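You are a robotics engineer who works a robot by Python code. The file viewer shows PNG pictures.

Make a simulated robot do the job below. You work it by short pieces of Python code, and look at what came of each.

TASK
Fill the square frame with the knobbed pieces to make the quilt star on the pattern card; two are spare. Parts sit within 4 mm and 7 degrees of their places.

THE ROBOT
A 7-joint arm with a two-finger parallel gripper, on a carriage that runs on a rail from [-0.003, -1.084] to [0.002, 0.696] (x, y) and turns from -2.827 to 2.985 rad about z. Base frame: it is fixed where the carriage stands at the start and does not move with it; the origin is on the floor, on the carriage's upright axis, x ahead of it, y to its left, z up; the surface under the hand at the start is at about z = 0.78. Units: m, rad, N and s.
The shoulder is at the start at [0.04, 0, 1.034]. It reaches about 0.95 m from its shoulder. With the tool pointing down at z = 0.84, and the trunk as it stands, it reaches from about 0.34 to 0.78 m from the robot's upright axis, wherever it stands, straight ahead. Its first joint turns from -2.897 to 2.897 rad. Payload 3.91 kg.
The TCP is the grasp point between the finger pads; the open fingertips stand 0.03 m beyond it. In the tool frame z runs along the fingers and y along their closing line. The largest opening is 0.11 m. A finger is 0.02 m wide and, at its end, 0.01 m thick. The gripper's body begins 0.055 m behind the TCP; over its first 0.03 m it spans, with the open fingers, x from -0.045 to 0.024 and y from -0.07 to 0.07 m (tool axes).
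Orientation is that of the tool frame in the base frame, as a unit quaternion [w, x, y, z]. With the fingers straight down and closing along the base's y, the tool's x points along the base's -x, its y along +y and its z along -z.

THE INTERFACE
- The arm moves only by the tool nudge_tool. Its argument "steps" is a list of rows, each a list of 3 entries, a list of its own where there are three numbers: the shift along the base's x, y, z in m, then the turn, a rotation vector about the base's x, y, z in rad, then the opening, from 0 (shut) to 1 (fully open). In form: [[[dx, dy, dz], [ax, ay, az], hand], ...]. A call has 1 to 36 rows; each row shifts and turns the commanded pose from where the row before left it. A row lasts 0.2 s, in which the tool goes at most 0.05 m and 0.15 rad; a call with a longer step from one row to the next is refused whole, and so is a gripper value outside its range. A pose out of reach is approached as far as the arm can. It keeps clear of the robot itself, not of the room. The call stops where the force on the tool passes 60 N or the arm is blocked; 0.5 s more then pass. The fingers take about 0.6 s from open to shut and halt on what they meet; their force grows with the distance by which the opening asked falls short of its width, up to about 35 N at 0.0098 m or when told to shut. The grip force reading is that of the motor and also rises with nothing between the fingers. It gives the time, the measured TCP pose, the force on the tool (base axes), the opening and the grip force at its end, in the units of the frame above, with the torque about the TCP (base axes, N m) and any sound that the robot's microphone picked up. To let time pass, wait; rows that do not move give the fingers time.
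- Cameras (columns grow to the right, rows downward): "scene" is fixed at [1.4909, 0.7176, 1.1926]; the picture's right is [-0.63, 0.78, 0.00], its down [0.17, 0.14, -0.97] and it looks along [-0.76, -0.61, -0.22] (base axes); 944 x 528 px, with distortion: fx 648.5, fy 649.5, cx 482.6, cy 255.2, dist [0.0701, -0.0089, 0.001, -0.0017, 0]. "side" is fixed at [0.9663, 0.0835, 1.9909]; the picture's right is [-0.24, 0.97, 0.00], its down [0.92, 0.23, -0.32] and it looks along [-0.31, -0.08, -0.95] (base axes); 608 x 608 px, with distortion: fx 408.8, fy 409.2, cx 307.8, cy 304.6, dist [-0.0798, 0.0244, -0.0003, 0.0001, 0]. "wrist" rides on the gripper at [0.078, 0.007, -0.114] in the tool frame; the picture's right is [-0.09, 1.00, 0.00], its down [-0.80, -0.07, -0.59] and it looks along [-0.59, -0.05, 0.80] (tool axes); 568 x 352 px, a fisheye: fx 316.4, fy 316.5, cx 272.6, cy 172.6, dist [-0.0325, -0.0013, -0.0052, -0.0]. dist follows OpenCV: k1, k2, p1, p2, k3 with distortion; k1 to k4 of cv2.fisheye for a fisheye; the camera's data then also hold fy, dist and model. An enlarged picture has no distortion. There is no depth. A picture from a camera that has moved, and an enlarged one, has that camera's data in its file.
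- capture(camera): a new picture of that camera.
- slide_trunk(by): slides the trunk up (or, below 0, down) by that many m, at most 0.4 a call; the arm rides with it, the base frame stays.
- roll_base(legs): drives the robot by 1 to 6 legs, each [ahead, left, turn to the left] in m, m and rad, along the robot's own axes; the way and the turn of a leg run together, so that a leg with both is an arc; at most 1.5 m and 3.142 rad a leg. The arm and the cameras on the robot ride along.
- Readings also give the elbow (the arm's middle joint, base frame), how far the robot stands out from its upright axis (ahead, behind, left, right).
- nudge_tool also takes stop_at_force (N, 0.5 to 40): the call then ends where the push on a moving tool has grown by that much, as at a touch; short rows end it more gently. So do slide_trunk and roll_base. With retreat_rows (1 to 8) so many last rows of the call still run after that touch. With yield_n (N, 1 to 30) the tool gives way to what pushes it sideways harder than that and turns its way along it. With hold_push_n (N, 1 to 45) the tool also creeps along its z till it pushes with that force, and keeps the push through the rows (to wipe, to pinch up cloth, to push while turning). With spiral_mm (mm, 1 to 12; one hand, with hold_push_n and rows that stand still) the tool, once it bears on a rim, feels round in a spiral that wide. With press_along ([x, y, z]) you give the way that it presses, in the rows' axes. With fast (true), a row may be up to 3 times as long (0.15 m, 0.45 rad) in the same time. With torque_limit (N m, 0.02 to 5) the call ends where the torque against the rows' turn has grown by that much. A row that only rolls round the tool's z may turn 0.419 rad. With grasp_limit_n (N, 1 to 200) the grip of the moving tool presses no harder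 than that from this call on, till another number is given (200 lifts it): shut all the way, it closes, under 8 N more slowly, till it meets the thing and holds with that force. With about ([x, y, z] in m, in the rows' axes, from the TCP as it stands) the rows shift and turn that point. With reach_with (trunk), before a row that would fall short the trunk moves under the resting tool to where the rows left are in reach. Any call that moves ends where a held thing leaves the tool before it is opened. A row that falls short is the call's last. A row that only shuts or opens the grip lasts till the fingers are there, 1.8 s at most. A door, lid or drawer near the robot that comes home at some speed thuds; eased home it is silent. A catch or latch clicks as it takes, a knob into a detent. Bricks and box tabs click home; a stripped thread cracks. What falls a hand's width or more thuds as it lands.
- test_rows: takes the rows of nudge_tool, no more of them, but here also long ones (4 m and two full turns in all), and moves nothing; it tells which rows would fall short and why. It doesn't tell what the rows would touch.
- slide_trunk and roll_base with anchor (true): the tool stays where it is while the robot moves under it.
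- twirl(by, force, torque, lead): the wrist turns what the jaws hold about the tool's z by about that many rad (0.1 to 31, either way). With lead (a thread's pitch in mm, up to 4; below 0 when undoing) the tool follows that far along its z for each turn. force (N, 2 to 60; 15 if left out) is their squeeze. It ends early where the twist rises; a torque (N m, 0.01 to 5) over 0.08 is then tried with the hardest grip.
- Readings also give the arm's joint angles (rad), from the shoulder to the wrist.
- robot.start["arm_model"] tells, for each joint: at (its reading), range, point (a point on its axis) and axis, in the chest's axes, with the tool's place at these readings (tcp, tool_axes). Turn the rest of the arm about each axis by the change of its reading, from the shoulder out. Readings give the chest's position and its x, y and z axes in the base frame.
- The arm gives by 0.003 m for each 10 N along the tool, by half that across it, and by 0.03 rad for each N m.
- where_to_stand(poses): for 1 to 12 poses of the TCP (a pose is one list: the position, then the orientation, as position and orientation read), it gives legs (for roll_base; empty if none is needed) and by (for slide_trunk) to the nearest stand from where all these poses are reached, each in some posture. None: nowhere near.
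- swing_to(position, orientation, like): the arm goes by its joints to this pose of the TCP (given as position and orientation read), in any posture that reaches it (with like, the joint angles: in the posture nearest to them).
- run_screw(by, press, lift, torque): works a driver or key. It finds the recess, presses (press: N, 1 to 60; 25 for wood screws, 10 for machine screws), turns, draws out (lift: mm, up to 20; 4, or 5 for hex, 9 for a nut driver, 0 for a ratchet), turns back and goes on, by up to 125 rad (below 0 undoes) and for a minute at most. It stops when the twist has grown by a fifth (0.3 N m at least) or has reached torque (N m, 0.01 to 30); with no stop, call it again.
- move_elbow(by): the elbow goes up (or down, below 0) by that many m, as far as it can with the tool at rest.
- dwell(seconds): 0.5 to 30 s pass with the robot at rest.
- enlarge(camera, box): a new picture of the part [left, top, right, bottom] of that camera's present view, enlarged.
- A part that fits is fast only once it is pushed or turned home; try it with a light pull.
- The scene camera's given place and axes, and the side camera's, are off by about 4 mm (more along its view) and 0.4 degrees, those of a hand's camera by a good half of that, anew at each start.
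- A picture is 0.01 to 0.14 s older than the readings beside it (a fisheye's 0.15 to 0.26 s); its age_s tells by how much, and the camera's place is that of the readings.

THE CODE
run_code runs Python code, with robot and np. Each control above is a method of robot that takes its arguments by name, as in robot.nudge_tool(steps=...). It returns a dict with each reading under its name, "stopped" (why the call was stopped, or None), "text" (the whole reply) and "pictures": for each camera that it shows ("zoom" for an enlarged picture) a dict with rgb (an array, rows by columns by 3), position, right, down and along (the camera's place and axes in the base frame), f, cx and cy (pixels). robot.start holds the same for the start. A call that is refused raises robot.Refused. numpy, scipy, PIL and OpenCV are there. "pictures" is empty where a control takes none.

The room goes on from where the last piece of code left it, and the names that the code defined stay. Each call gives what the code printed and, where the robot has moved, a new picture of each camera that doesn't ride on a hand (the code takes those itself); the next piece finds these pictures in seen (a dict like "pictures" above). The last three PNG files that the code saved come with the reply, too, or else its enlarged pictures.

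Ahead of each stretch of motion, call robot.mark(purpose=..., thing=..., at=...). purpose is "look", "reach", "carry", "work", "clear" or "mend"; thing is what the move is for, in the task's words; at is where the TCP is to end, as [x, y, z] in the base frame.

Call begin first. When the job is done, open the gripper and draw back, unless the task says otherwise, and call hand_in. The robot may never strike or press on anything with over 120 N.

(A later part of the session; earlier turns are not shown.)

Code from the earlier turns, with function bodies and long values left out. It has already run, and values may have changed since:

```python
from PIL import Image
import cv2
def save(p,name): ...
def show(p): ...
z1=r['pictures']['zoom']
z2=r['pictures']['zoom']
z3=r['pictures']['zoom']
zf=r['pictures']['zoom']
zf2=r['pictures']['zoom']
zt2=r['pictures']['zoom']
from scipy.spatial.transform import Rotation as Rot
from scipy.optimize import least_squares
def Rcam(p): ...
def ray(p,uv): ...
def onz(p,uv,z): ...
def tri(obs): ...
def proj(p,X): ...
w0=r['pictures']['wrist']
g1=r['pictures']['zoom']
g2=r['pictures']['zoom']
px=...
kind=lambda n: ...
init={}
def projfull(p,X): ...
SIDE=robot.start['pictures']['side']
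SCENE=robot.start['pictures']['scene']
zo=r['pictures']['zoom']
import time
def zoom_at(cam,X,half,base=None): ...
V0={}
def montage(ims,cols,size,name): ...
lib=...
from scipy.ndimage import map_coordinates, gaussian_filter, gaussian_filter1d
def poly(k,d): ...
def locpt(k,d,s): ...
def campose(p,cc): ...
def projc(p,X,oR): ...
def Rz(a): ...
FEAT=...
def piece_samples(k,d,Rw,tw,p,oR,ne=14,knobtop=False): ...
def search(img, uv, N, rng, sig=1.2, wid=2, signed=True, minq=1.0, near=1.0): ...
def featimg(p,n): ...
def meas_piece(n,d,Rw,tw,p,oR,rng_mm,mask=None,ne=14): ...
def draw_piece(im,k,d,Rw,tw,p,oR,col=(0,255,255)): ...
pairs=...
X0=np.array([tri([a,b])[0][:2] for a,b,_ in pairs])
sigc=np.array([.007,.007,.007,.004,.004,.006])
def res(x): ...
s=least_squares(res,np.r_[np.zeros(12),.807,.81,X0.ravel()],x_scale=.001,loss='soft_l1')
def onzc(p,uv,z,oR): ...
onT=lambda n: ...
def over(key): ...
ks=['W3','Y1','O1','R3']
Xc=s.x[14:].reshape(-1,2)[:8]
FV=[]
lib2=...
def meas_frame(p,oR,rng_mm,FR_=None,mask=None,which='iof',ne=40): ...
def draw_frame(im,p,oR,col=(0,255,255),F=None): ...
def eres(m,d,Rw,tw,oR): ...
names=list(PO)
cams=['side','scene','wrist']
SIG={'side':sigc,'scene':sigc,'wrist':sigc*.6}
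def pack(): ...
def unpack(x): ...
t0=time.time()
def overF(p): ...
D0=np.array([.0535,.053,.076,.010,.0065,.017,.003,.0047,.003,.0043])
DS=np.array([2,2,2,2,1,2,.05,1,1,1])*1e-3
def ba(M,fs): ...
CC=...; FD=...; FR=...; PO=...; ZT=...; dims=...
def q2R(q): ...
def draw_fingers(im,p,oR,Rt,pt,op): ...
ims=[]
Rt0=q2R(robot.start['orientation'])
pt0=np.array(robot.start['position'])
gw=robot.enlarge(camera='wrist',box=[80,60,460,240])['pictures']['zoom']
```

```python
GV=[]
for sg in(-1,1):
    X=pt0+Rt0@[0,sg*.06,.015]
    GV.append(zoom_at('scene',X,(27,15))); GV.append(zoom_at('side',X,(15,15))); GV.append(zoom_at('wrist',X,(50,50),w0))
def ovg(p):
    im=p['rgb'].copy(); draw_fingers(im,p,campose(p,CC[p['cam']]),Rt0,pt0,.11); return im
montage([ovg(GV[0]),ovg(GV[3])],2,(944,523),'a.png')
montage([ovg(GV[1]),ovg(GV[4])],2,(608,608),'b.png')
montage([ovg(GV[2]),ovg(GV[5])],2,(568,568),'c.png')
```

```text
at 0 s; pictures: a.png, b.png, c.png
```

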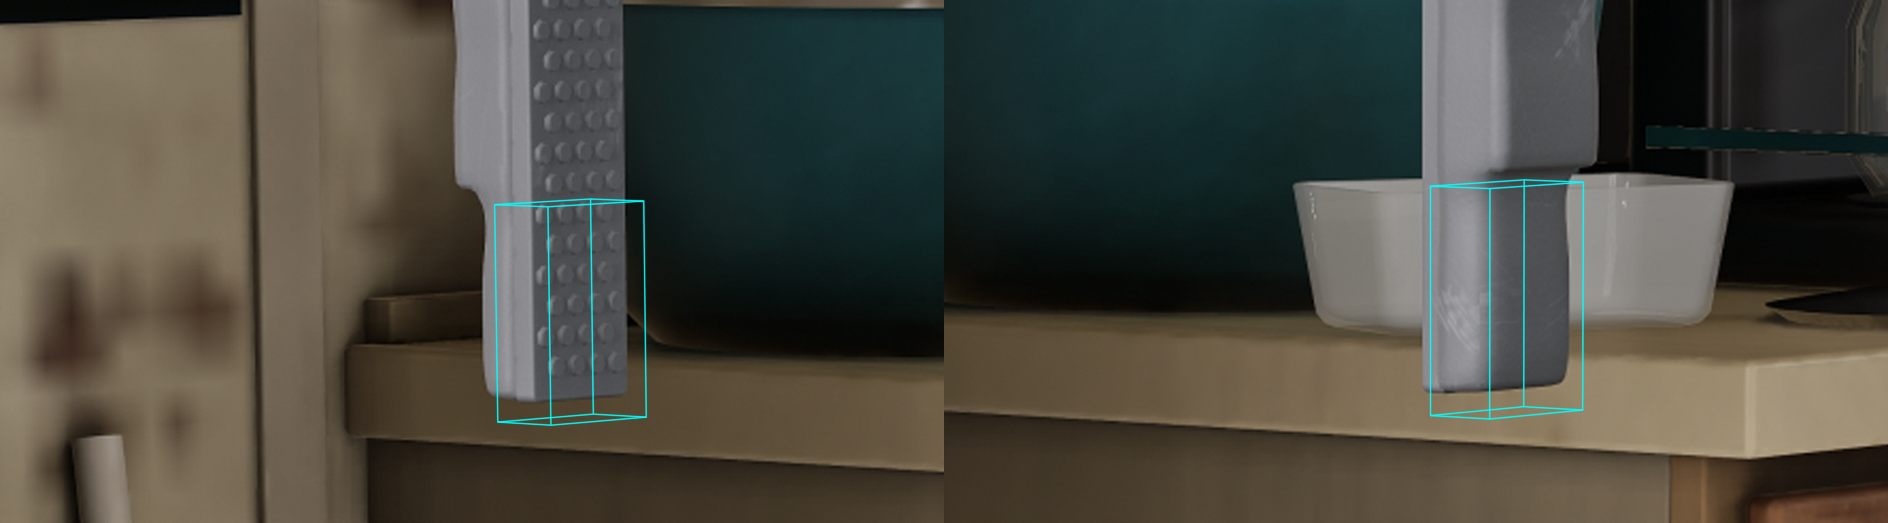

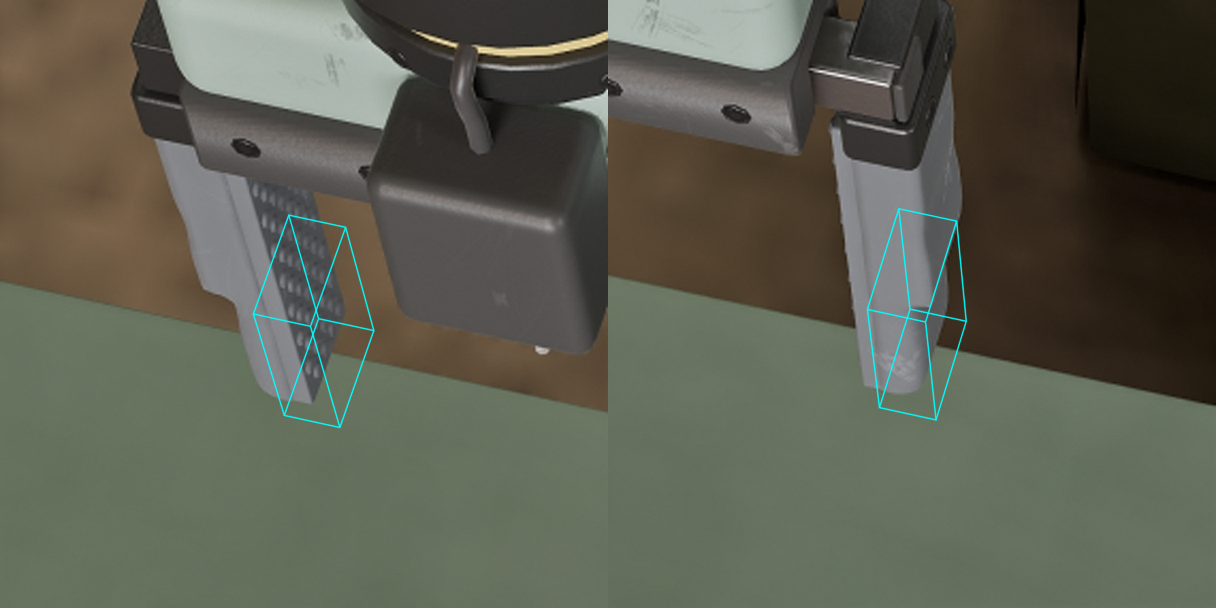

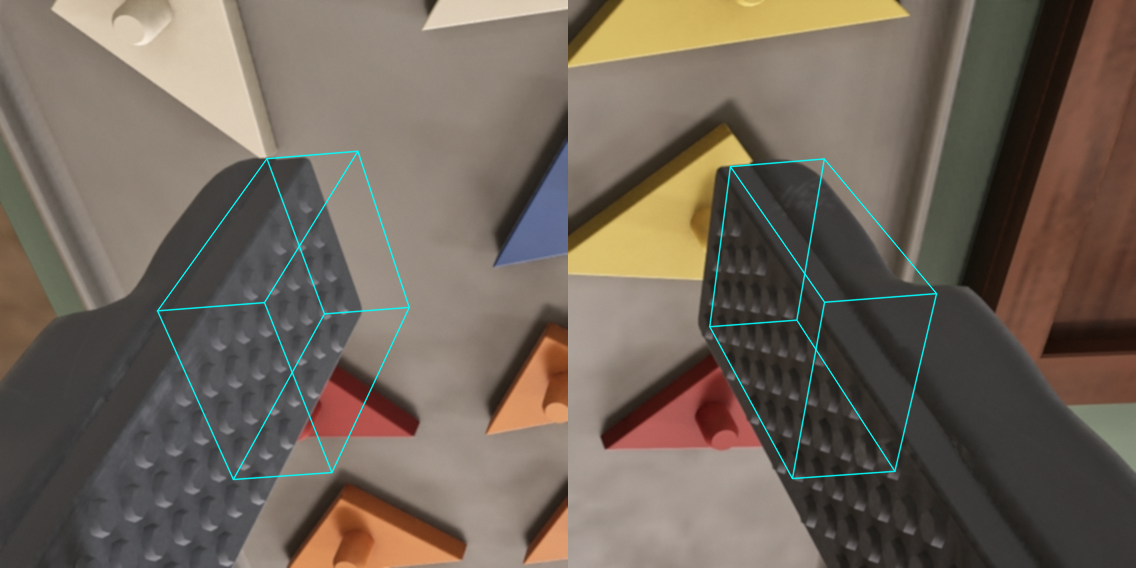

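```python
GP=[(GV[0],-1,-1,(532,401)),(GV[0],1,-1,(627,394)),(GV[3],-1,1,(479,390)),(GV[1],-1,-1,(312,403)),(GV[1],1,-1,(344,312)),(GV[4],-1,1,(256,385)),
    (GV[2],1,-1,(309,156)),(GV[2],-1,-1,(362,312)),(GV[5],1,1,(149,167)),(GV[5],-1,1,(131,327))]
GX=np.array([.01,.056,.03,0,0,0,0,0,0])
def ba(M,fs):
    x0=np.r_[pack(),GX]
    def res(x):
        cc,d,zt,fr,fd,po=unpack(x); g=x[-9:]
        oR={c:campose(b,cc[c]) for c,b in zip(cams,(SIDE,SCENE,w0))}
        r=[]
        for m in M:
            n=m['n']; o=oR[m['p']['cam']]
            r.append((eres(m,fd,Rz(fr[2]),np.r_[fr[:2],0],o) if n=='F' else eres(m,d,Rz(po[n][2]),np.r_[po[n][:2],zt[onT(n)]],o))/fs)
        r=np.concatenate(r); r=np.sign(r)*np.sqrt(np.log1p(r*r))*0.4
        Rt=Rot.from_rotvec(g[6:9]).as_matrix()@Rt0
        rg=np.concatenate([(projc(p,pt0+g[3:6]+Rt@[a*g[0],b*g[1],g[2]],oR[p['cam']])[0]-uv)/2. for p,a,b,uv in GP])
        return np.r_[np.concatenate([cc[c]/SIG[c] for c in cams]),r,(d-D0)/DS,(x-x0)/.1,(g-[.01,.056,.03,0,0,0,0,0,0])/[.001,.001,.0005,.0007,.0007,.0007,.002,.002,.002],rg]
    s=least_squares(res,x0,x_scale=.001,max_nfev=40); return s
for rng,fs in((.8,.15),(.8,.15)):
    M=[meas_piece(n,dims,Rz(PO[n][2]),np.r_[PO[n][:2],ZT[onT(n)]],p,campose(p,CC[c]),rng) for (n,c),p in V0.items()]
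    M+=[meas_frame(p,campose(p,CC[p['cam']]),min(rng,1.5)) for p in FV]
    sb=ba(M,fs); CC,dims,ZT,FR,FD,PO=unpack(sb.x); GX=sb.x[-9:]
    print(rng,dims*1000,ZT,FR,FD,np.median(abs(sb.fun[18:]))*fs/.4)
print(CC,GX,sb.fun[-20:]*2)
cov=np.linalg.inv(sb.jac.T@sb.jac); print(np.sqrt(np.diag(cov))[:40]*1000)
for n in names: print(n,PO[n][:2],np.degrees(PO[n][2]).round(1))
# frame residual per edge kind
from collections import defaultdict
dd=defaultdict(list)
for m in M:
    if m['n']=='F':
        p=m['p']; oR=campose(p,CC[p['cam']])
        for t,u in zip(m['tag'],m['m']):
            X=Rz(-FR[2])@(onzc(p,u,FD[3] if t[0]=='f' else FD[2],oR)-np.r_[FR[:2],0]); dd[(p['cam'],)+t].append(X@Rz(t[1]*np.pi/2)[:,0]*1000)
for k in sorted(dd): print(k,len(dd[k]),np.percentile(dd[k],[20,50,80]).round(2))
def tric(obs):
    A=np.zeros((3,3));b=np.zeros(3)
    for p,c,uv in obs:
        oR=campose(p,CC[c]); d=onzc(p,uv,0.5,oR)-oR[0]; d/=np.linalg.norm(d); M_=np.eye(3)-np.outer(d,d);A+=M_;b+=M_@oR[0]
    return np.linalg.solve(A,b)
CARD=np.array([tric([(z1,'side',a),(z3,'scene',b)]) for a,b in [((185,94),(426,33)),((563,197),(803,73)),((352,503),(704,479)),((25,407),(324,381))]]); print(CARD)
```

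```text
0.8 [53.7273 53.1796 75.9828  9.4456  6.2002 17.1956  3.      4.5053  2.9934  4.3049] {'tray': np.float64(0.7872637827643683), 'table': np.float64(0.7813686022291649)} [ 0.5314  0.208  -0.0441] [0.1102 0.1321 0.8102 0.801 ] 0.040276444485897296
0.8 [53.7274 53.1788 75.9833  9.4457  6.2002 17.1962  3.      4.5036  2.993   4.3051] {'tray': np.float64(0.787261435855895), 'table': np.float64(0.7813658630644689)} [ 0.5314  0.208  -0.0441] [0.1102 0.1321 0.8102 0.801 ] 0.040183128508825106
{'side': array([-0.0008, -0.0012, -0.0035,  0.0004,  0.0026,  0.0017]), 'scene': array([-0.0026,  0.0073, -0.0009, -0.0007,  0.0018, -0.0008]), 'wrist': array([-0.0034, -0.0027, -0.0027,  0.0038, -0.0011,  0.0032])} [ 0.0097  0.0559  0.0299 -0.0001 -0.0003  0.0003  0.0005 -0.0003  0.0003] [ 0.9475  0.2134 -1.2775 -0.3225 -0.2035  0.3929  0.4103  1.4989  1.5538 -2.1038  0.4697  0.8272 -1.1362  0.8045  0.4226 -0.5168  0.5888  0.4551
 -0.7493 -0.483 ]
[0.5872 0.7276 1.5584 1.2864 1.2506 3.3358 0.1284 1.6024 0.3875 2.3001 1.1052 4.372  0.5034 1.1158 1.3359 0.7067 0.7261 0.9292 0.1795 0.1841 0.2531
 0.0511 0.0407 0.1091 0.05   0.2    0.0736 0.0944 1.3301 1.3464 0.9485 1.3664 1.67   0.3557 0.4259 1.2736 1.2969 0.7831 0.8715 2.6052]
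W1 [ 0.3838 -0.3175] 153.6
W2 [ 0.5081 -0.4025] -94.6
W3 [ 0.5014 -0.2734] -176.6
W4 [ 0.5856 -0.1502] 174.8
B1 [ 0.3547 -0.0173] -181.4
B2 [ 0.5853 -0.2734] -173.4
Y1 [ 0.5018 -0.0254] -176.2
Y2 [ 0.5857 -0.0266] 172.0
R1 [ 0.6638 -0.4081] 174.7
R2 [ 0.6642 -0.2118] -179.6
R3 [ 0.7321 -0.2125] 173.2
R4 [ 0.6646 -0.0161] 176.0
O1 [ 0.6639 -0.3095] -172.6
O2 [ 0.7318 -0.4078] -178.1
O3 [ 0.7319 -0.3098] -175.7
b [ 0.7323 -0.1143] 175.3
P1 [ 0.8057 -0.4021] -140.2
G1 [ 0.8129 -0.3122] -109.2
P2 [ 0.8061 -0.2122] -126.8
G2 [ 0.8062 -0.1174] -137.7
r [ 0.8064 -0.0224] -126.4
O4 [0.8208 0.2312] 86.7
('scene', 'f', 2, True) 111 [110.14 110.24 110.32]
('scene', 'f', 3, True) 99 [109.78 110.21 110.36]
('scene', 'i', 0, False) 98 [109.99 110.07 110.18]
('scene', 'i', 1, False) 74 [110.25 110.28 110.3 ]
('scene', 'i', 2, True) 104 [109.59 109.64 109.71]
('scene', 'i', 3, True) 98 [110.18 110.25 110.3 ]
('scene', 'o', 0, True) 37 [130.59 130.68 131.76]
('scene', 'o', 2, False) 91 [134.02 134.08 134.16]
('scene', 'o', 3, False) 65 [133.59 133.66 133.72]
('side', 'f', 2, True) 61 [110.21 110.23 110.26]
('side', 'i', 1, True) 63 [110.26 110.36 110.43]
('side', 'i', 2, True) 60 [110.06 110.09 110.1 ]
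('side', 'i', 3, True) 52 [110.55 110.61 110.74]
('side', 'o', 0, True) 56 [132.03 132.1  132.27]
('side', 'o', 1, False) 59 [131.97 132.09 132.13]
('side', 'o', 2, False) 57 [132.18 132.19 132.21]
('side', 'o', 3, False) 59 [132.11 132.13 132.14]
[[0.3316 0.3973 1.0041]
 [0.3469 0.6158 1.0048]
 [0.4713 0.6081 0.788 ]
 [0.4555 0.3879 0.7874]]
at 0 s; pictures: none, as the robot has not moved
```

```python
lib3=r'''
wrap=lambda a:(a+np.pi)%(2*np.pi)-np.pi
U=.055; ic=1-np.sqrt(.5)
# slots: knob place (frame X,Y in units), heading of the right angle
SL={'Wt':(-1-2*ic,0,0),'Wb':(1+2*ic,0,180),'Wr':(0,1+2*ic,-90),'Wl':(0,-1-2*ic,90),
    'Bt':(-2*ic,0,0),'Bb':(2*ic,0,180),'Yr':(0,2*ic,-90),'Yl':(0,-2*ic,90),
    'Rt':(-1-ic,-1+ic,-45),'Rr':(-1+ic,1+ic,-135),'Rb':(1+ic,1-ic,135),'Rl':(1-ic,-1-ic,45),
    'Ot':(-1-ic,1-ic,45),'Or':(1-ic,1+ic,-45),'Ob':(1+ic,-1+ic,-135),'Ol':(-1+ic,-1-ic,135),
    'Ptl':(-1.5,-1.5,-135),'Pbr':(1.5,1.5,-135),'Gtr':(-1.5,1.5,-135),'Gbl':(1.5,-1.5,-135)}
def koff(n): return np.r_[poly(kind(n),dims)[1],0]
def slot_pose(s):
    a,b,t=SL[s]; th=np.radians(t)+FR[2]
    c=np.r_[FR[:2],0]+Rz(FR[2])@[a*U,b*U,0]-Rz(th)@koff(s); return np.r_[c[:2],th]
PLACED={}
def zof(n): return FD[3] if n in PLACED else ZT[onT(n)]
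def pose3(n): return Rz(PO[n][2]),np.r_[PO[n][:2],zof(n)]
def knob(n): R,t=pose3(n); return t+R@koff(n)
def Rtool(psi,tilt=0): return Rz(psi)@Rot.from_rotvec([0,-tilt,0]).as_matrix()@np.diag([-1.,1,-1])
rv=lambda R:Rot.from_matrix(R).as_rotvec()
RM=lambda v:Rot.from_rotvec(v).as_matrix()
TIP=np.array([0,0,.03])
def arc(a,b,ztop,r1,r2,n=400):
    a=np.array(a,float);b=np.array(b,float); h=b-a; h[2]=0; L=np.linalg.norm(h); h/=max(L,1e-9)
    A=np.r_[a[:2],max(ztop[0],a[2])]; B=np.r_[b[:2],max(ztop[1],b[2])]; e=(B-A); Le=np.linalg.norm(e); e/=Le; up=np.array([0,0,1.])
    w=min(.09,Le/2); t=np.linspace(0,1,60)[:,None]; bz=lambda p,q,r:(1-t)**2*p+2*t*(1-t)*q+t*t*r
    P=np.vstack([a,bz(A-up*min(r1,A[2]-a[2]),A,A+e*w),bz(B-e*w,B,B-up*min(r2,B[2]-b[2])),b])
    s=np.r_[0,np.cumsum(np.linalg.norm(np.diff(P,axis=0),axis=1))]; ss=np.linspace(0,s[-1],n)
    return np.c_[[np.interp(ss,s,P[:,i]) for i in range(3)]].T,ss
def path_poses(p0,R0,p1,R1,ztop,r1=.035,r2=.03,v0=.008,v1=.004,hold=(.03,.03),yaw=None):
    P,ss=arc(p0+R0@TIP,p1+R1@TIP,ztop,r1,r2); L=ss[-1]
    dR=R1@R0.T
    if yaw is None: yaw=np.arctan2(dR[1,0]-dR[0,1],dR[0,0]+dR[1,1])
    rest=rv(Rz(-yaw)@dR); ang=abs(yaw)+np.linalg.norm(rest)*.5
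    x=np.clip((ss-hold[0])/(L-hold[0]-hold[1]),0,1); dx=np.clip(np.minimum(x,1-x)/.15,0,1); f=np.cumsum(dx); f/=f[-1]
    ds=ss[1]; vm=np.minimum(.045,.135/np.maximum(ang*np.gradient(f,ds),1e-6)); acc=.009
    vm=np.minimum(vm,np.minimum(np.sqrt(v0**2+2*acc*ss),np.sqrt(v1**2+2*acc*.7*(L-ss))))
    tt=np.r_[0,np.cumsum(ds/((vm[1:]+vm[:-1])/2))]; n=int(np.ceil(tt[-1])); tk=np.linspace(0,tt[-1],n+1)[1:]
    out=[]
    for t in tk:
        ff=np.interp(t,tt,f); R=Rz(yaw*ff)@RM(rest*ff)@R0; out.append((np.array([np.interp(t,tt,P[:,i]) for i in range(3)])-R@TIP,R))
    return out
def rows_of(poses,hand,p=None,R=None):
    p=CM['p'] if p is None else p; R=CM['R'] if R is None else R; rows=[]
    hs=np.broadcast_to(hand,len(poses))
    for (q,S),h in zip(poses,hs):
        rows.append([(q-p).tolist(),rv(S@R.T).tolist(),float(h)]); p,R=q,S
    return rows
def go(poses,hand,**kw):
    rows=rows_of(poses,hand); r=robot.nudge_tool(steps=rows,**kw)
    CM['p'],CM['R']=poses[-1]; CM['h']=rows[-1][2]; CM['r']=r
    LOG.append((CM['p'].copy(),CM['R'].copy(),{k:v for k,v in r.items() if k!='pictures'}))
    print(' t',r['time'],'rows',len(rows),'stop',r['stopped'],'read-cmd mm',((np.array(r['position'])-CM['p'])*1000).round(1),'mrad',(rv(q2R(r['orientation'])@CM['R'].T)*1000).round(1),'F',r['force'],'op',r['opening'],r['gripper_force'],{k:v for k,v in r.items() if 'sound' in k or 'heard' in k} or '')
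    return r
def boxpl(lo,hi,R,t):
    N=np.vstack([R.T,-R.T]); return N,np.r_[hi,-np.array(lo)]+N@t
def prism(V,z0,z1,R,t):
    E=np.roll(V,-1,0)-V; N=np.c_[E[:,1],-E[:,0],np.zeros(len(V))]; N/=np.linalg.norm(N,axis=1)[:,None]
    b=np.r_[(N[:,:2]*V).sum(1),z1,-z0]; N=np.vstack([N,[0,0,1],[0,0,-1]])@R.T; return N,b+N@t
def occ_tool(Rt,pt,op,cam,m=.0015):
    B=[([-.0105,op/2,-.003],[.0105,op/2+.0115,.030]),([-.0105,-op/2-.0115,-.003],[.0105,-op/2,.030]),
       ([-.012,op/2,-.056],[.012,op/2+.018,.001]),([-.012,-op/2-.018,-.056],[.012,-op/2,.001]),([-.024,-.07,-.113],[.024,.07,-.055])]
    if cam!='wrist': B+=[([-.046,-.022,-.102],[-.02,.022,-.055]),([-.055,-.055,-.27],[.055,.055,-.11]),([.04,-.025,-.155],[.11,.03,-.1])]
    O=[boxpl(np.array(a)-m,np.array(b)+m,Rt,pt) for a,b in B]
    if cam!='wrist':
        w=pt-Rt[:,2]*.205; e=np.array(CM['r']['elbow'])-w; L=np.linalg.norm(e); e/=L; a=np.cross(e,[0,0,1]); a/=np.linalg.norm(a)
        O.append(boxpl([0,-.07,-.07],[L+.06,.07,.07],np.c_[e,a,np.cross(e,a)],w))
    return O
def occ_piece(n,R,t,m=0.0):
    V,K=poly(kind(n),dims); ph=np.arange(8)*np.pi/4
    N,b=prism(V,0,dims[3],R,t)
    return [(N,b+m),prism(K+.0075*np.c_[np.cos(ph),np.sin(ph)],0,dims[3]+dims[5]+.0007,R,t)]
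def occ_frame(): return [boxpl([FD[0],-FD[1],.78],[FD[1],FD[1],FD[2]+.0007],Rz(FR[2]+k*np.pi/2),np.r_[FR[:2],0]) for k in range(4)]
def hidden(X,o,O):
    h=np.zeros(len(X),bool); D=o-X
    for N,b in O:
        den=D@N.T; num=b-X@N.T; t=num/np.where(abs(den)<1e-12,1e-12,den)
        h|=np.maximum(np.where(den<0,t,-9).max(1),0)<np.minimum(np.where(den>=0,t,9).min(1),1)
    return h
def sub(m,k):
    m=dict(m)
    for a in('A','m','N','q'):
        if a in m: m[a]=m[a][k]
    for a in('S','tag'):
        if a in m: m[a]=[s for s,q in zip(m[a],k) if q]
    return m
def occs(st,cam,skip=None,held=None):
    O=occ_tool(st['R'],st['p'],st['op'],cam)
    if skip!='F': O+=occ_frame()
    for q in st['po']:
        if q!=skip and not(held and q==held[0]): O+=occ_piece(q,*st['po'][q],m=.0003)
    if held and held[0]!=skip: O+=occ_piece(*held,m=.001)
    return O
def vis_piece(n,R,t,p,oR,rng,st,held=None,ne=20):
    m=meas_piece(n,dims,R,t,p,oR,rng,ne=ne)
    if len(m['m'])==0: return m
    return sub(m,~hidden((m['A']@dims)@R.T+t,oR[0],occs(st,p['cam'],n,held)))
def vis_frame(p,oR,rng,st,held=None,which='iof'):
    m=meas_frame(p,oR,rng,which=which,ne=60)
    if len(m['m'])==0: return m
    return sub(m,~hidden((m['A']@FD)@Rz(FR[2]).T+np.r_[FR[:2],0],oR[0],occs(st,p['cam'],'F',held)))
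def state():
    r=CM['r']; return dict(p=CM['p'].copy(),R=CM['R'].copy(),pr=np.array(r['position']),Rr=q2R(r['orientation']),op=r['opening'],po={n:pose3(n) for n in names},q=r['joint angles'])
def wz(box):
    p=robot.enlarge(camera='wrist',box=box)['pictures']['zoom']; p['cam']='wrist'; return p
def dots(im,m,col=(0,255,0)):
    for u in m['m']: cv2.circle(im,(int(round(u[0]*16)),int(round(u[1]*16))),20,col,-1,cv2.LINE_AA,4)
OPEN=.25
def grasp_pose(n,psi,tilt=0,clear=.0025):
    R=Rtool(psi,tilt); k=knob(n)
    tip=k+[0,0,dims[3]+clear+.01*np.sin(tilt)]+Rz(psi)@[.008*np.sin(tilt),0,0]
    return tip-R@TIP,R
'''
exec(lib3)
CM=dict(p=pt0.copy(),R=Rt0.copy(),h=1.,r=robot.start); LOG=[]
# layout check
im=zf['rgb'].copy(); im=np.ascontiguousarray(im)
COL={'W':(235,230,215),'B':(50,80,160),'Y':(225,200,70),'R':(180,40,40),'O':(230,140,60),'P':(130,70,150),'G':(70,130,70)}
for s_ in SL:
    q=slot_pose(s_); V,K=poly(kind(s_),dims)
    cv2.fillPoly(im,[np.round(projc(zf,np.c_[V,np.zeros(len(V))]@Rz(q[2]).T+np.r_[q[:2],FD[2]],campose(zf,CC['side']))*16).astype(np.int32)],COL[s_[0]],cv2.LINE_AA,4)
montage([im,z1['rgb']],2,(608,608),'a.png')
pg,Rg=grasp_pose('W4',0)
ps=path_poses(CM['p'],CM['R'],pg+[0,0,.025],Rg,(0,.90),r2=.05)
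print(len(ps),pg); print(robot.test_rows(steps=rows_of(ps,OPEN))['text'])
```

```text
12 [ 0.5813 -0.1498  0.8292]
every row is in reach
at 0 s; pictures: scene, side, a.png
```

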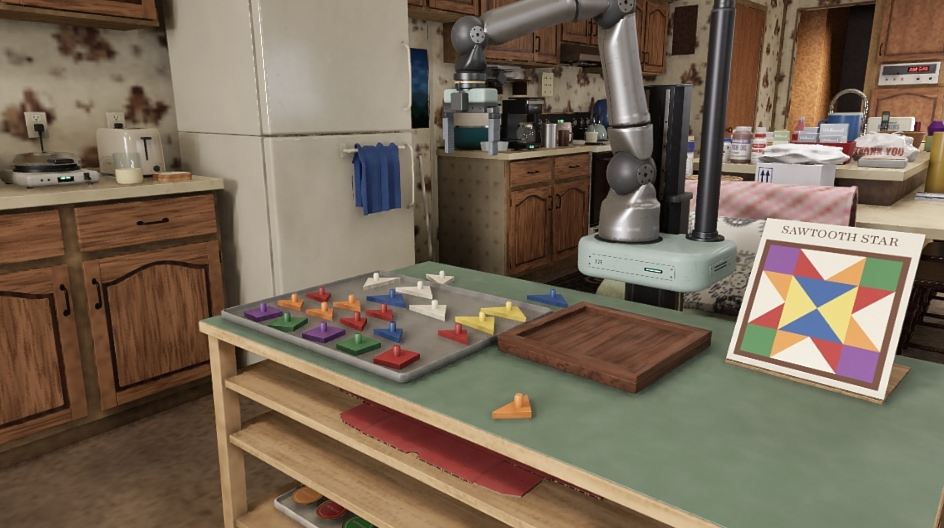

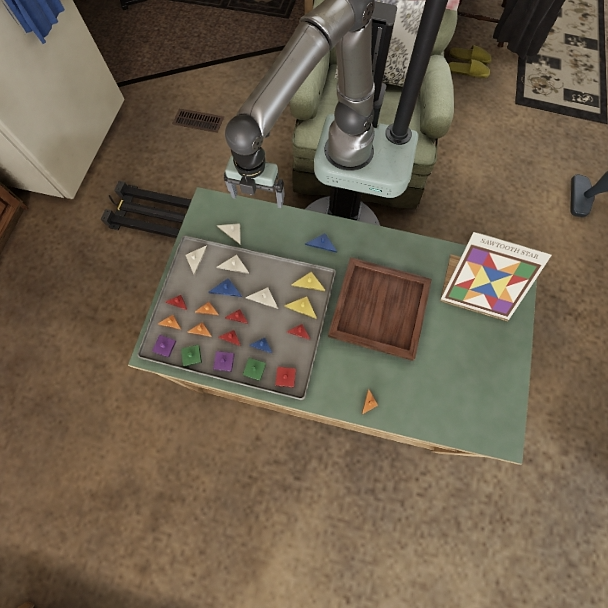

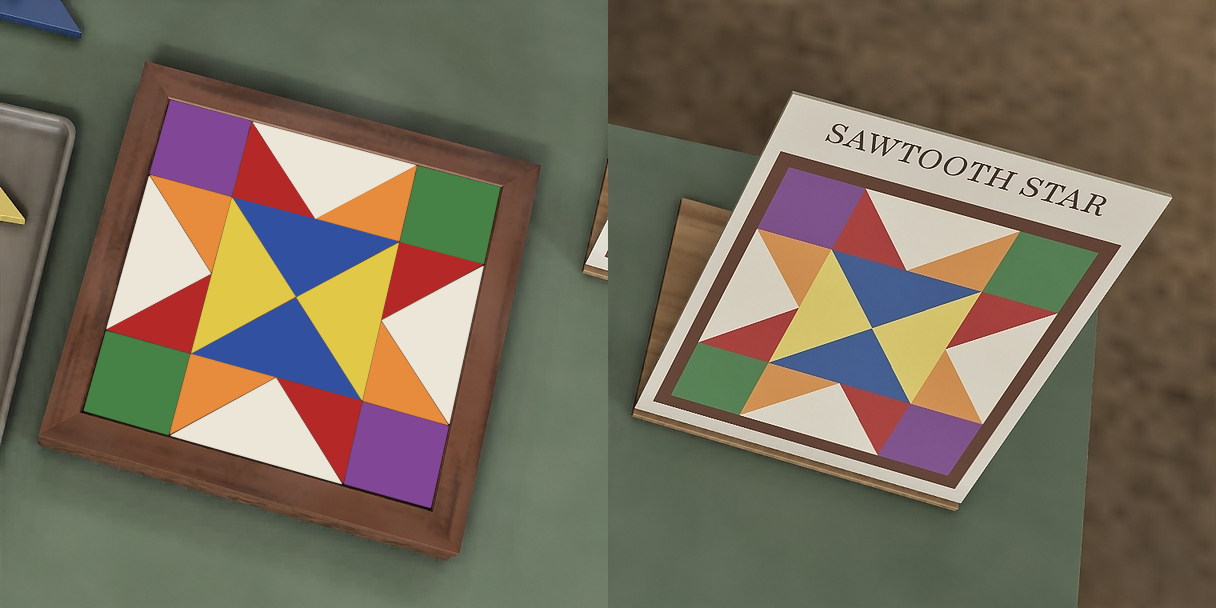

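```python
robot.mark(purpose='reach',thing='white triangle',at=pg.tolist())
ps=path_poses(CM['p'],CM['R'],pg+[0,0,.022],Rg,(0,.90),r2=.05)
r=go(ps,np.interp(np.arange(len(ps)),[0,len(ps)-4],[.95,OPEN]))
print(r['text']); print(r['pictures'].keys())
st1=state()
w1=robot.capture(camera='wrist')['pictures']['wrist']; show(w1)
W1z=[wz([150,20,400,220]),wz([20,20,220,220]),wz([330,10,540,210])]
X=CM['p']+CM['R']@TIP
S1=[zoom_at('scene',X,(54,30)),zoom_at('side',X,(32,32))]
def ovs(p,st,ns=(),fr=False):
    im=p['rgb'].copy(); oR=campose(p,CC[p['cam']]); draw_fingers(im,p,oR,st['R'],st['p'],st['op'])
    for n in ns: draw_piece(im,kind(n),dims,*st['po'][n],p,oR)
    if fr: draw_frame(im,p,oR)
    return im
montage([ovs(W1z[1],st1,['B2','W3','O1']),ovs(W1z[0],st1,['W4','R2']),ovs(W1z[2],st1,['Y1','Y2','R4'])],3,(568,568),'a.png')
Image.fromarray(ovs(S1[0],st1,['W4'])).save('b.png'); save(w1,'c.png')
```

```text
t 2.8 rows 12 stop None read-cmd mm [-0.4  1.6 -0.6] mrad [4. 2. 0.] F [0.4, 0.0, 0.0] op 0.0279 0.1 
time: 2.8
position: [0.5809, -0.1482, 0.8506]
orientation: [-0.001, 0.0, 1.0, 0.002]
force: [0.4, 0.0, 0.0]
ft_torque: [0.0, -0.02, -0.02]
opening: 0.0279
gripper_force: 0.1
joint angles: [0.309, 0.74, 0.054, 1.634, -0.047, 0.77, -0.236]
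elbow: [0.3132, -0.0845, 1.2909]
joints allow a turn about the tool's z of: [4.014, -3.491]
trunk travel left (down, up): [-0.479, 0.111]
robot x, y, heading: [-0.0014, -0.0024, -0.002]
stands out: [0.635, 0.209, 0.906, 1.295]
chest position: [0.0009, 0.0006, 1.034]
chest axes: [[1.0, 0.0, 0.0], [0.0, 1.0, 0.0], [0.0, 0.0, 1.0]]
dict_keys([])
{'position': array([ 0.5031, -0.1427,  0.9655]), 'right': array([0.0875, 0.9962, 0.0044]), 'down': array([ 0.8014, -0.073 ,  0.5936]), 'along': array([ 0.5916, -0.0485, -0.8048]), 'f': 316.4, 'cx': 272.6, 'cy': 172.6, 'fy': 316.5, 'dist': array([-0.0325, -0.0013, -0.0052, -0.    ]), 'model': 'fisheye', 'age_s': 0.181, 'rgb': (352, 568, 3)}
at 3 s; pictures: scene, side, a.png, b.png, c.png
```

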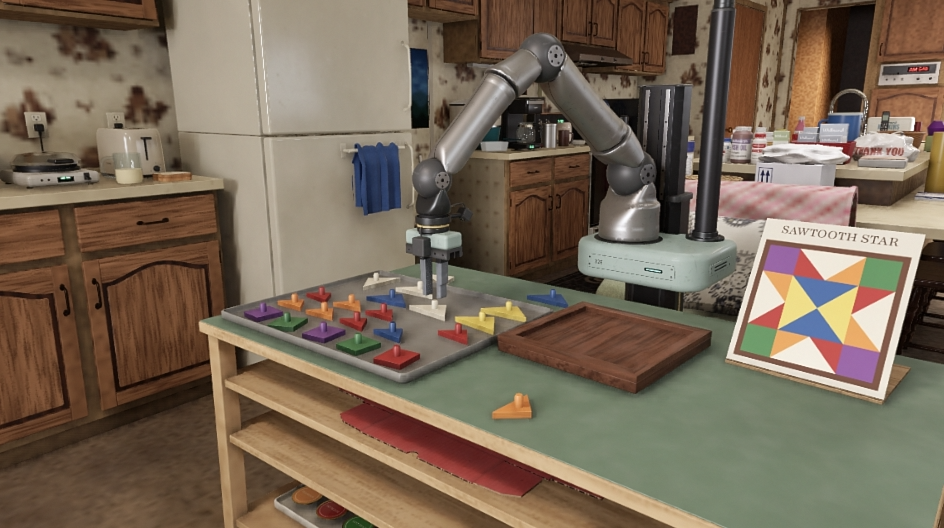

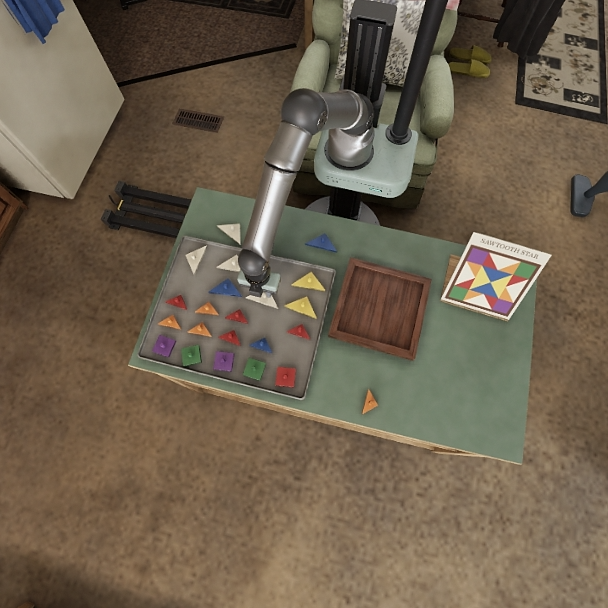

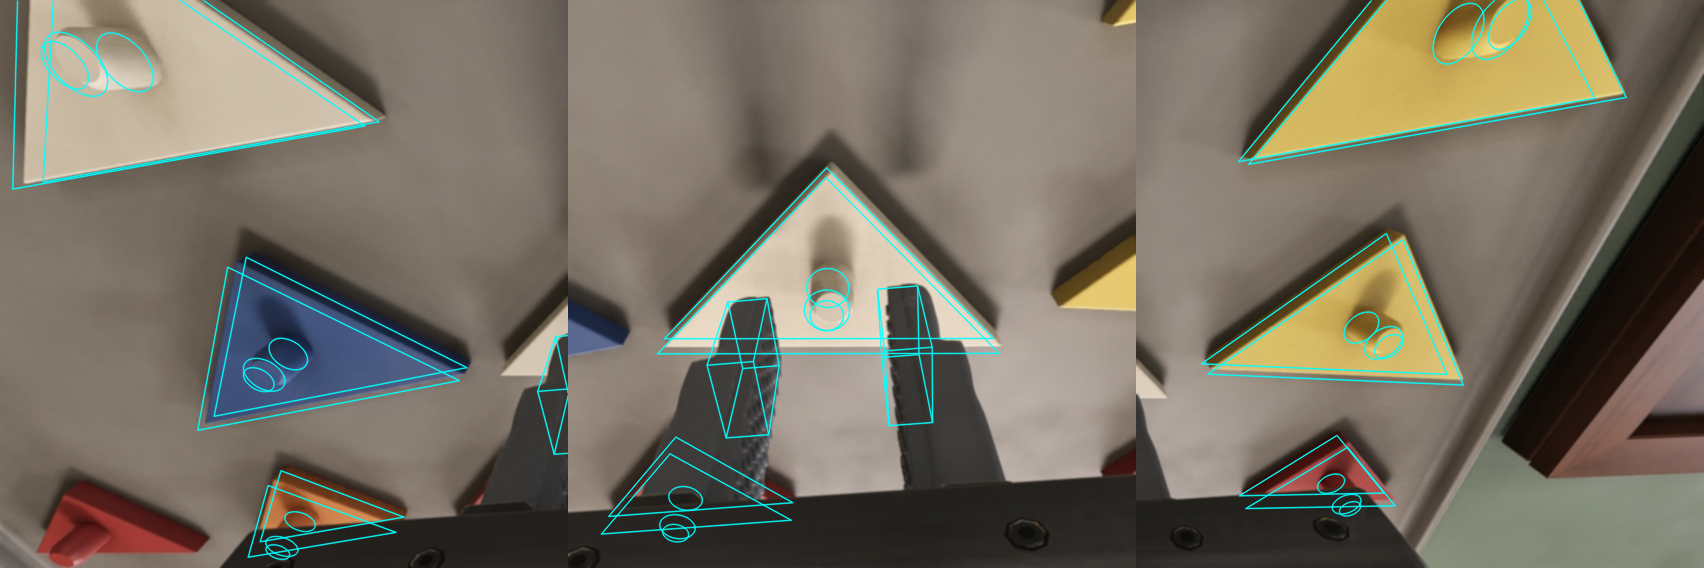

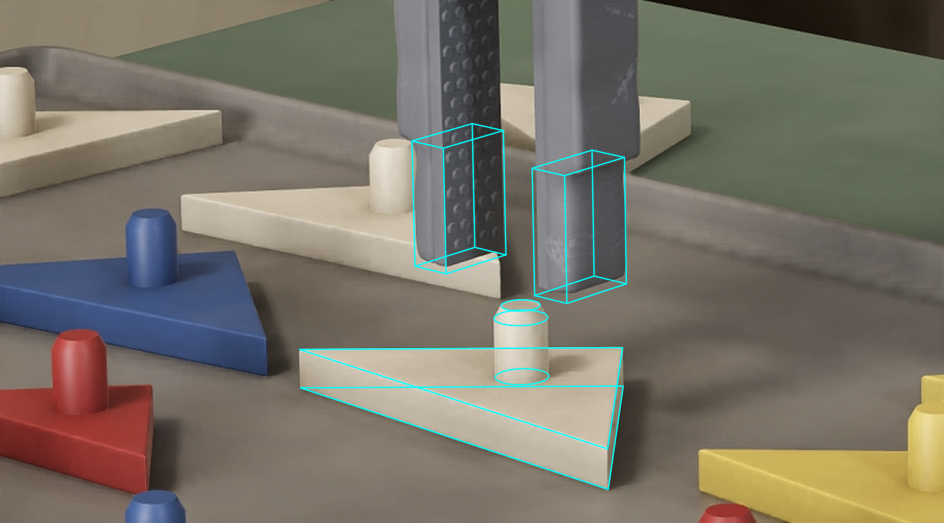

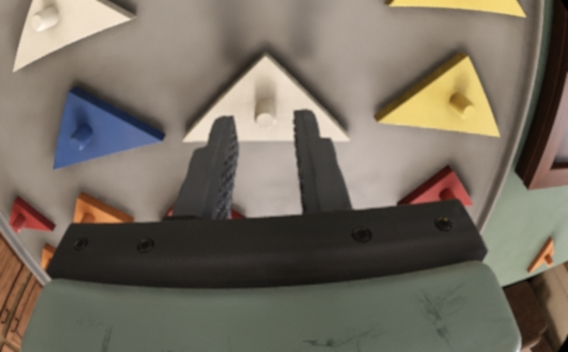

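```python
oR0=campose(w0,CC['wrist']); Rt_=RM(GX[6:9])@Rt0; pt_=pt0+GX[3:6]
PTC=Rt_.T@(oR0[0]-pt_); RTC=oR0[1]@Rt_
print(PTC)
lib4=r'''
def wcam(p,R): return p+R@PTC, RTC@R.T
def tool_of(oR):
    R=oR[1].T@RTC; return oR[0]-R@PTC,R
def rob(r,fs): r=r/fs; return np.sign(r)*np.sqrt(np.log1p(r*r))*.5
def inview(p,oR,X,mar=60):
    if (X-oR[0])@oR[1][2]<.05: return False
    u=projc(p,X,oR)[0]; H,W=p['rgb'].shape[:2]; return -mar<u[0]<W+mar and -mar<u[1]<H+mar
def fit_tool(st,WZ,skip=(),rngs=((3,.8),(1.5,.3),(.8,.12)),held=None,frame=True):
    p0,R0=tool_of(campose(WZ[0],CC['wrist'])); p0=p0+EV; x=np.zeros(6)
    for rng,fs in rngs:
        p,R=p0+x[:3],RM(x[3:])@R0; oR=wcam(p,R); s2=dict(st,p=p,R=R); M=[]
        for w in WZ:
            for n in names:
                if n not in skip and inview(w,oR,st['po'][n][1]): M.append(vis_piece(n,*st['po'][n],w,oR,rng,s2,held))
            if frame: M.append(vis_frame(w,oR,rng,s2,held))
        M=[m for m in M if len(m['m'])]
        def res(x):
            oR=wcam(p0+x[:3],RM(x[3:])@R0)
            return np.r_[x/[.002,.002,.002,.004,.004,.004],rob(np.concatenate([eres(m,FD,Rz(FR[2]),np.r_[FR[:2],0],oR) if m['n']=='F' else eres(m,dims,*st['po'][m['n']],oR) for m in M]),fs)]
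        s=least_squares(res,x,x_scale=.001); x=s.x
    return p0+x[:3],RM(x[3:])@R0,x,M,s
'''
exec(lib4); EV=np.zeros(3)
pv,Rv,x,M1,s_=fit_tool(st1,W1z)
print('vision-given',x*1000,'vision-cmd',(pv-st1['p'])*1000,rv(Rv@st1['R'].T)*1000,np.sqrt(np.diag(np.linalg.inv(s_.jac.T@s_.jac)))*1000, np.median(abs(s_.fun))*.12*2)
ims=[]
for w in W1z:
    im=w['rgb'].copy()
    for m in M1:
        if m['p'] is w: dots(im,m)
    draw_frame(im,w,wcam(pv,Rv)); draw_fingers(im,w,wcam(pv,Rv),Rv,pv,st1['op']); ims.append(im)
montage(ims,3,(568,568),'a.png')
Image.fromarray(ovs(S1[0],dict(st1,p=pv,R=Rv),['W4'])).save('b.png')
```

```text
[ 0.0757  0.0099 -0.1102]
vision-given [ 1.0376 -1.4589  2.4115 -0.4969  0.9782 -0.3608] vision-cmd [-0.0919  0.123   3.2018] [4.7265 0.961  0.121 ] [0.0503 0.0636 0.0322 0.3204 0.5534 0.166 ] 0.0878259828870522
at 3 s; pictures: a.png, b.png
```

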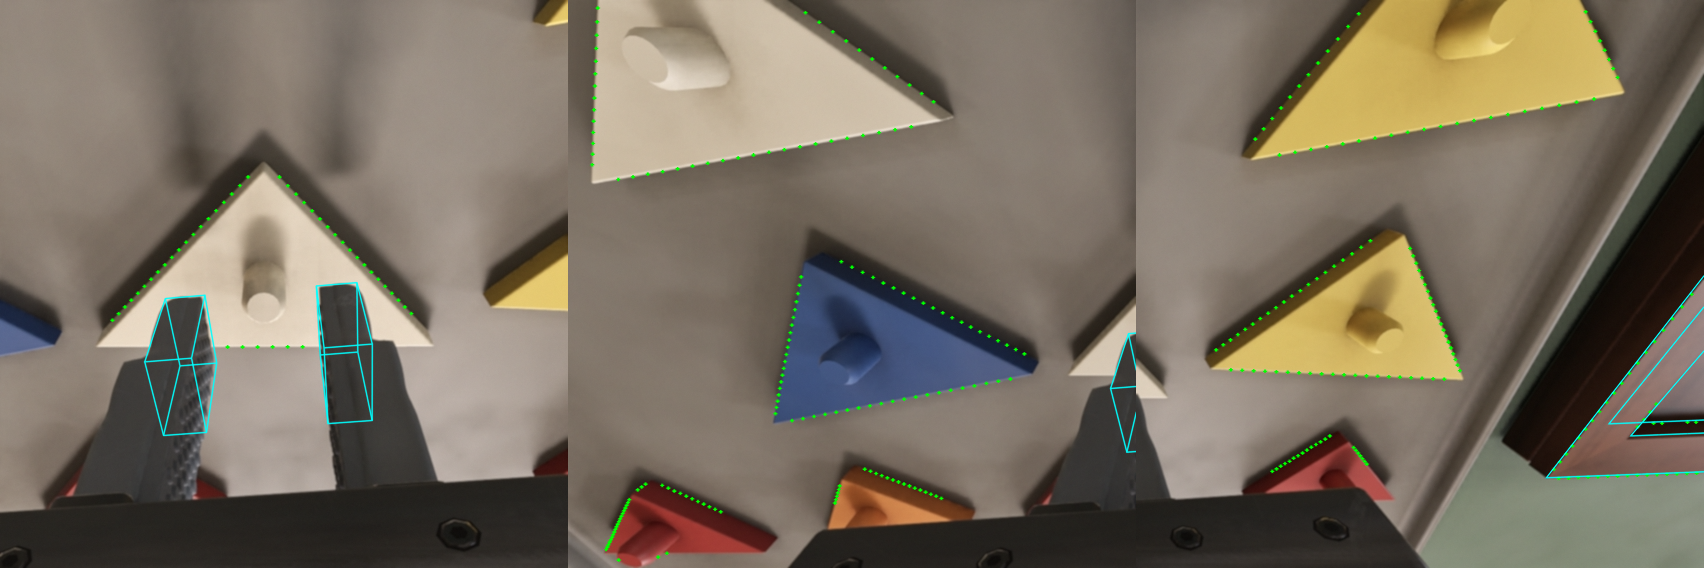

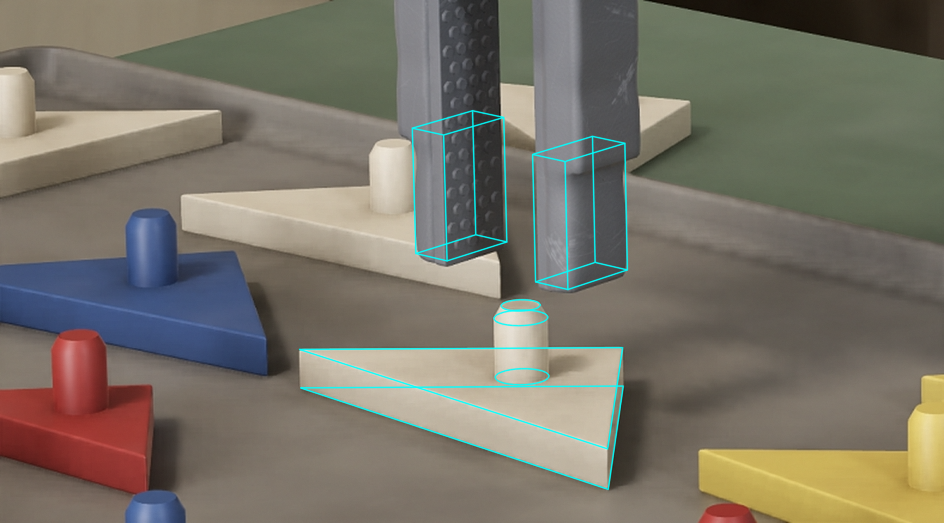

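```python
W1b=[wz([150,20,400,220]),wz([20,20,220,220]),wz([330,10,540,210])]
pv2,Rv2,x,M1,s_=fit_tool(st1,W1b); print((pv2-pv)*1000,rv(Rv2@Rv.T)*1000)
print(robot.capture(camera='wrist')['text'])
X=pv+Rv@[0,0,.02]
G1v=[zoom_at('scene',X,(27,15)),zoom_at('side',X,(15,15)),wz([190,80,350,200])]
Image.fromarray(G1v[0]['rgb']).save('a.png'); montage([G1v[1]['rgb']],1,(608,608),'b.png'); save(G1v[2],'c.png')
```

```text
[-0.015  -0.0204  0.0057] [ 0.0795 -0.153   0.0037]
taken
at 3 s; pictures: a.png, b.png, c.png
```

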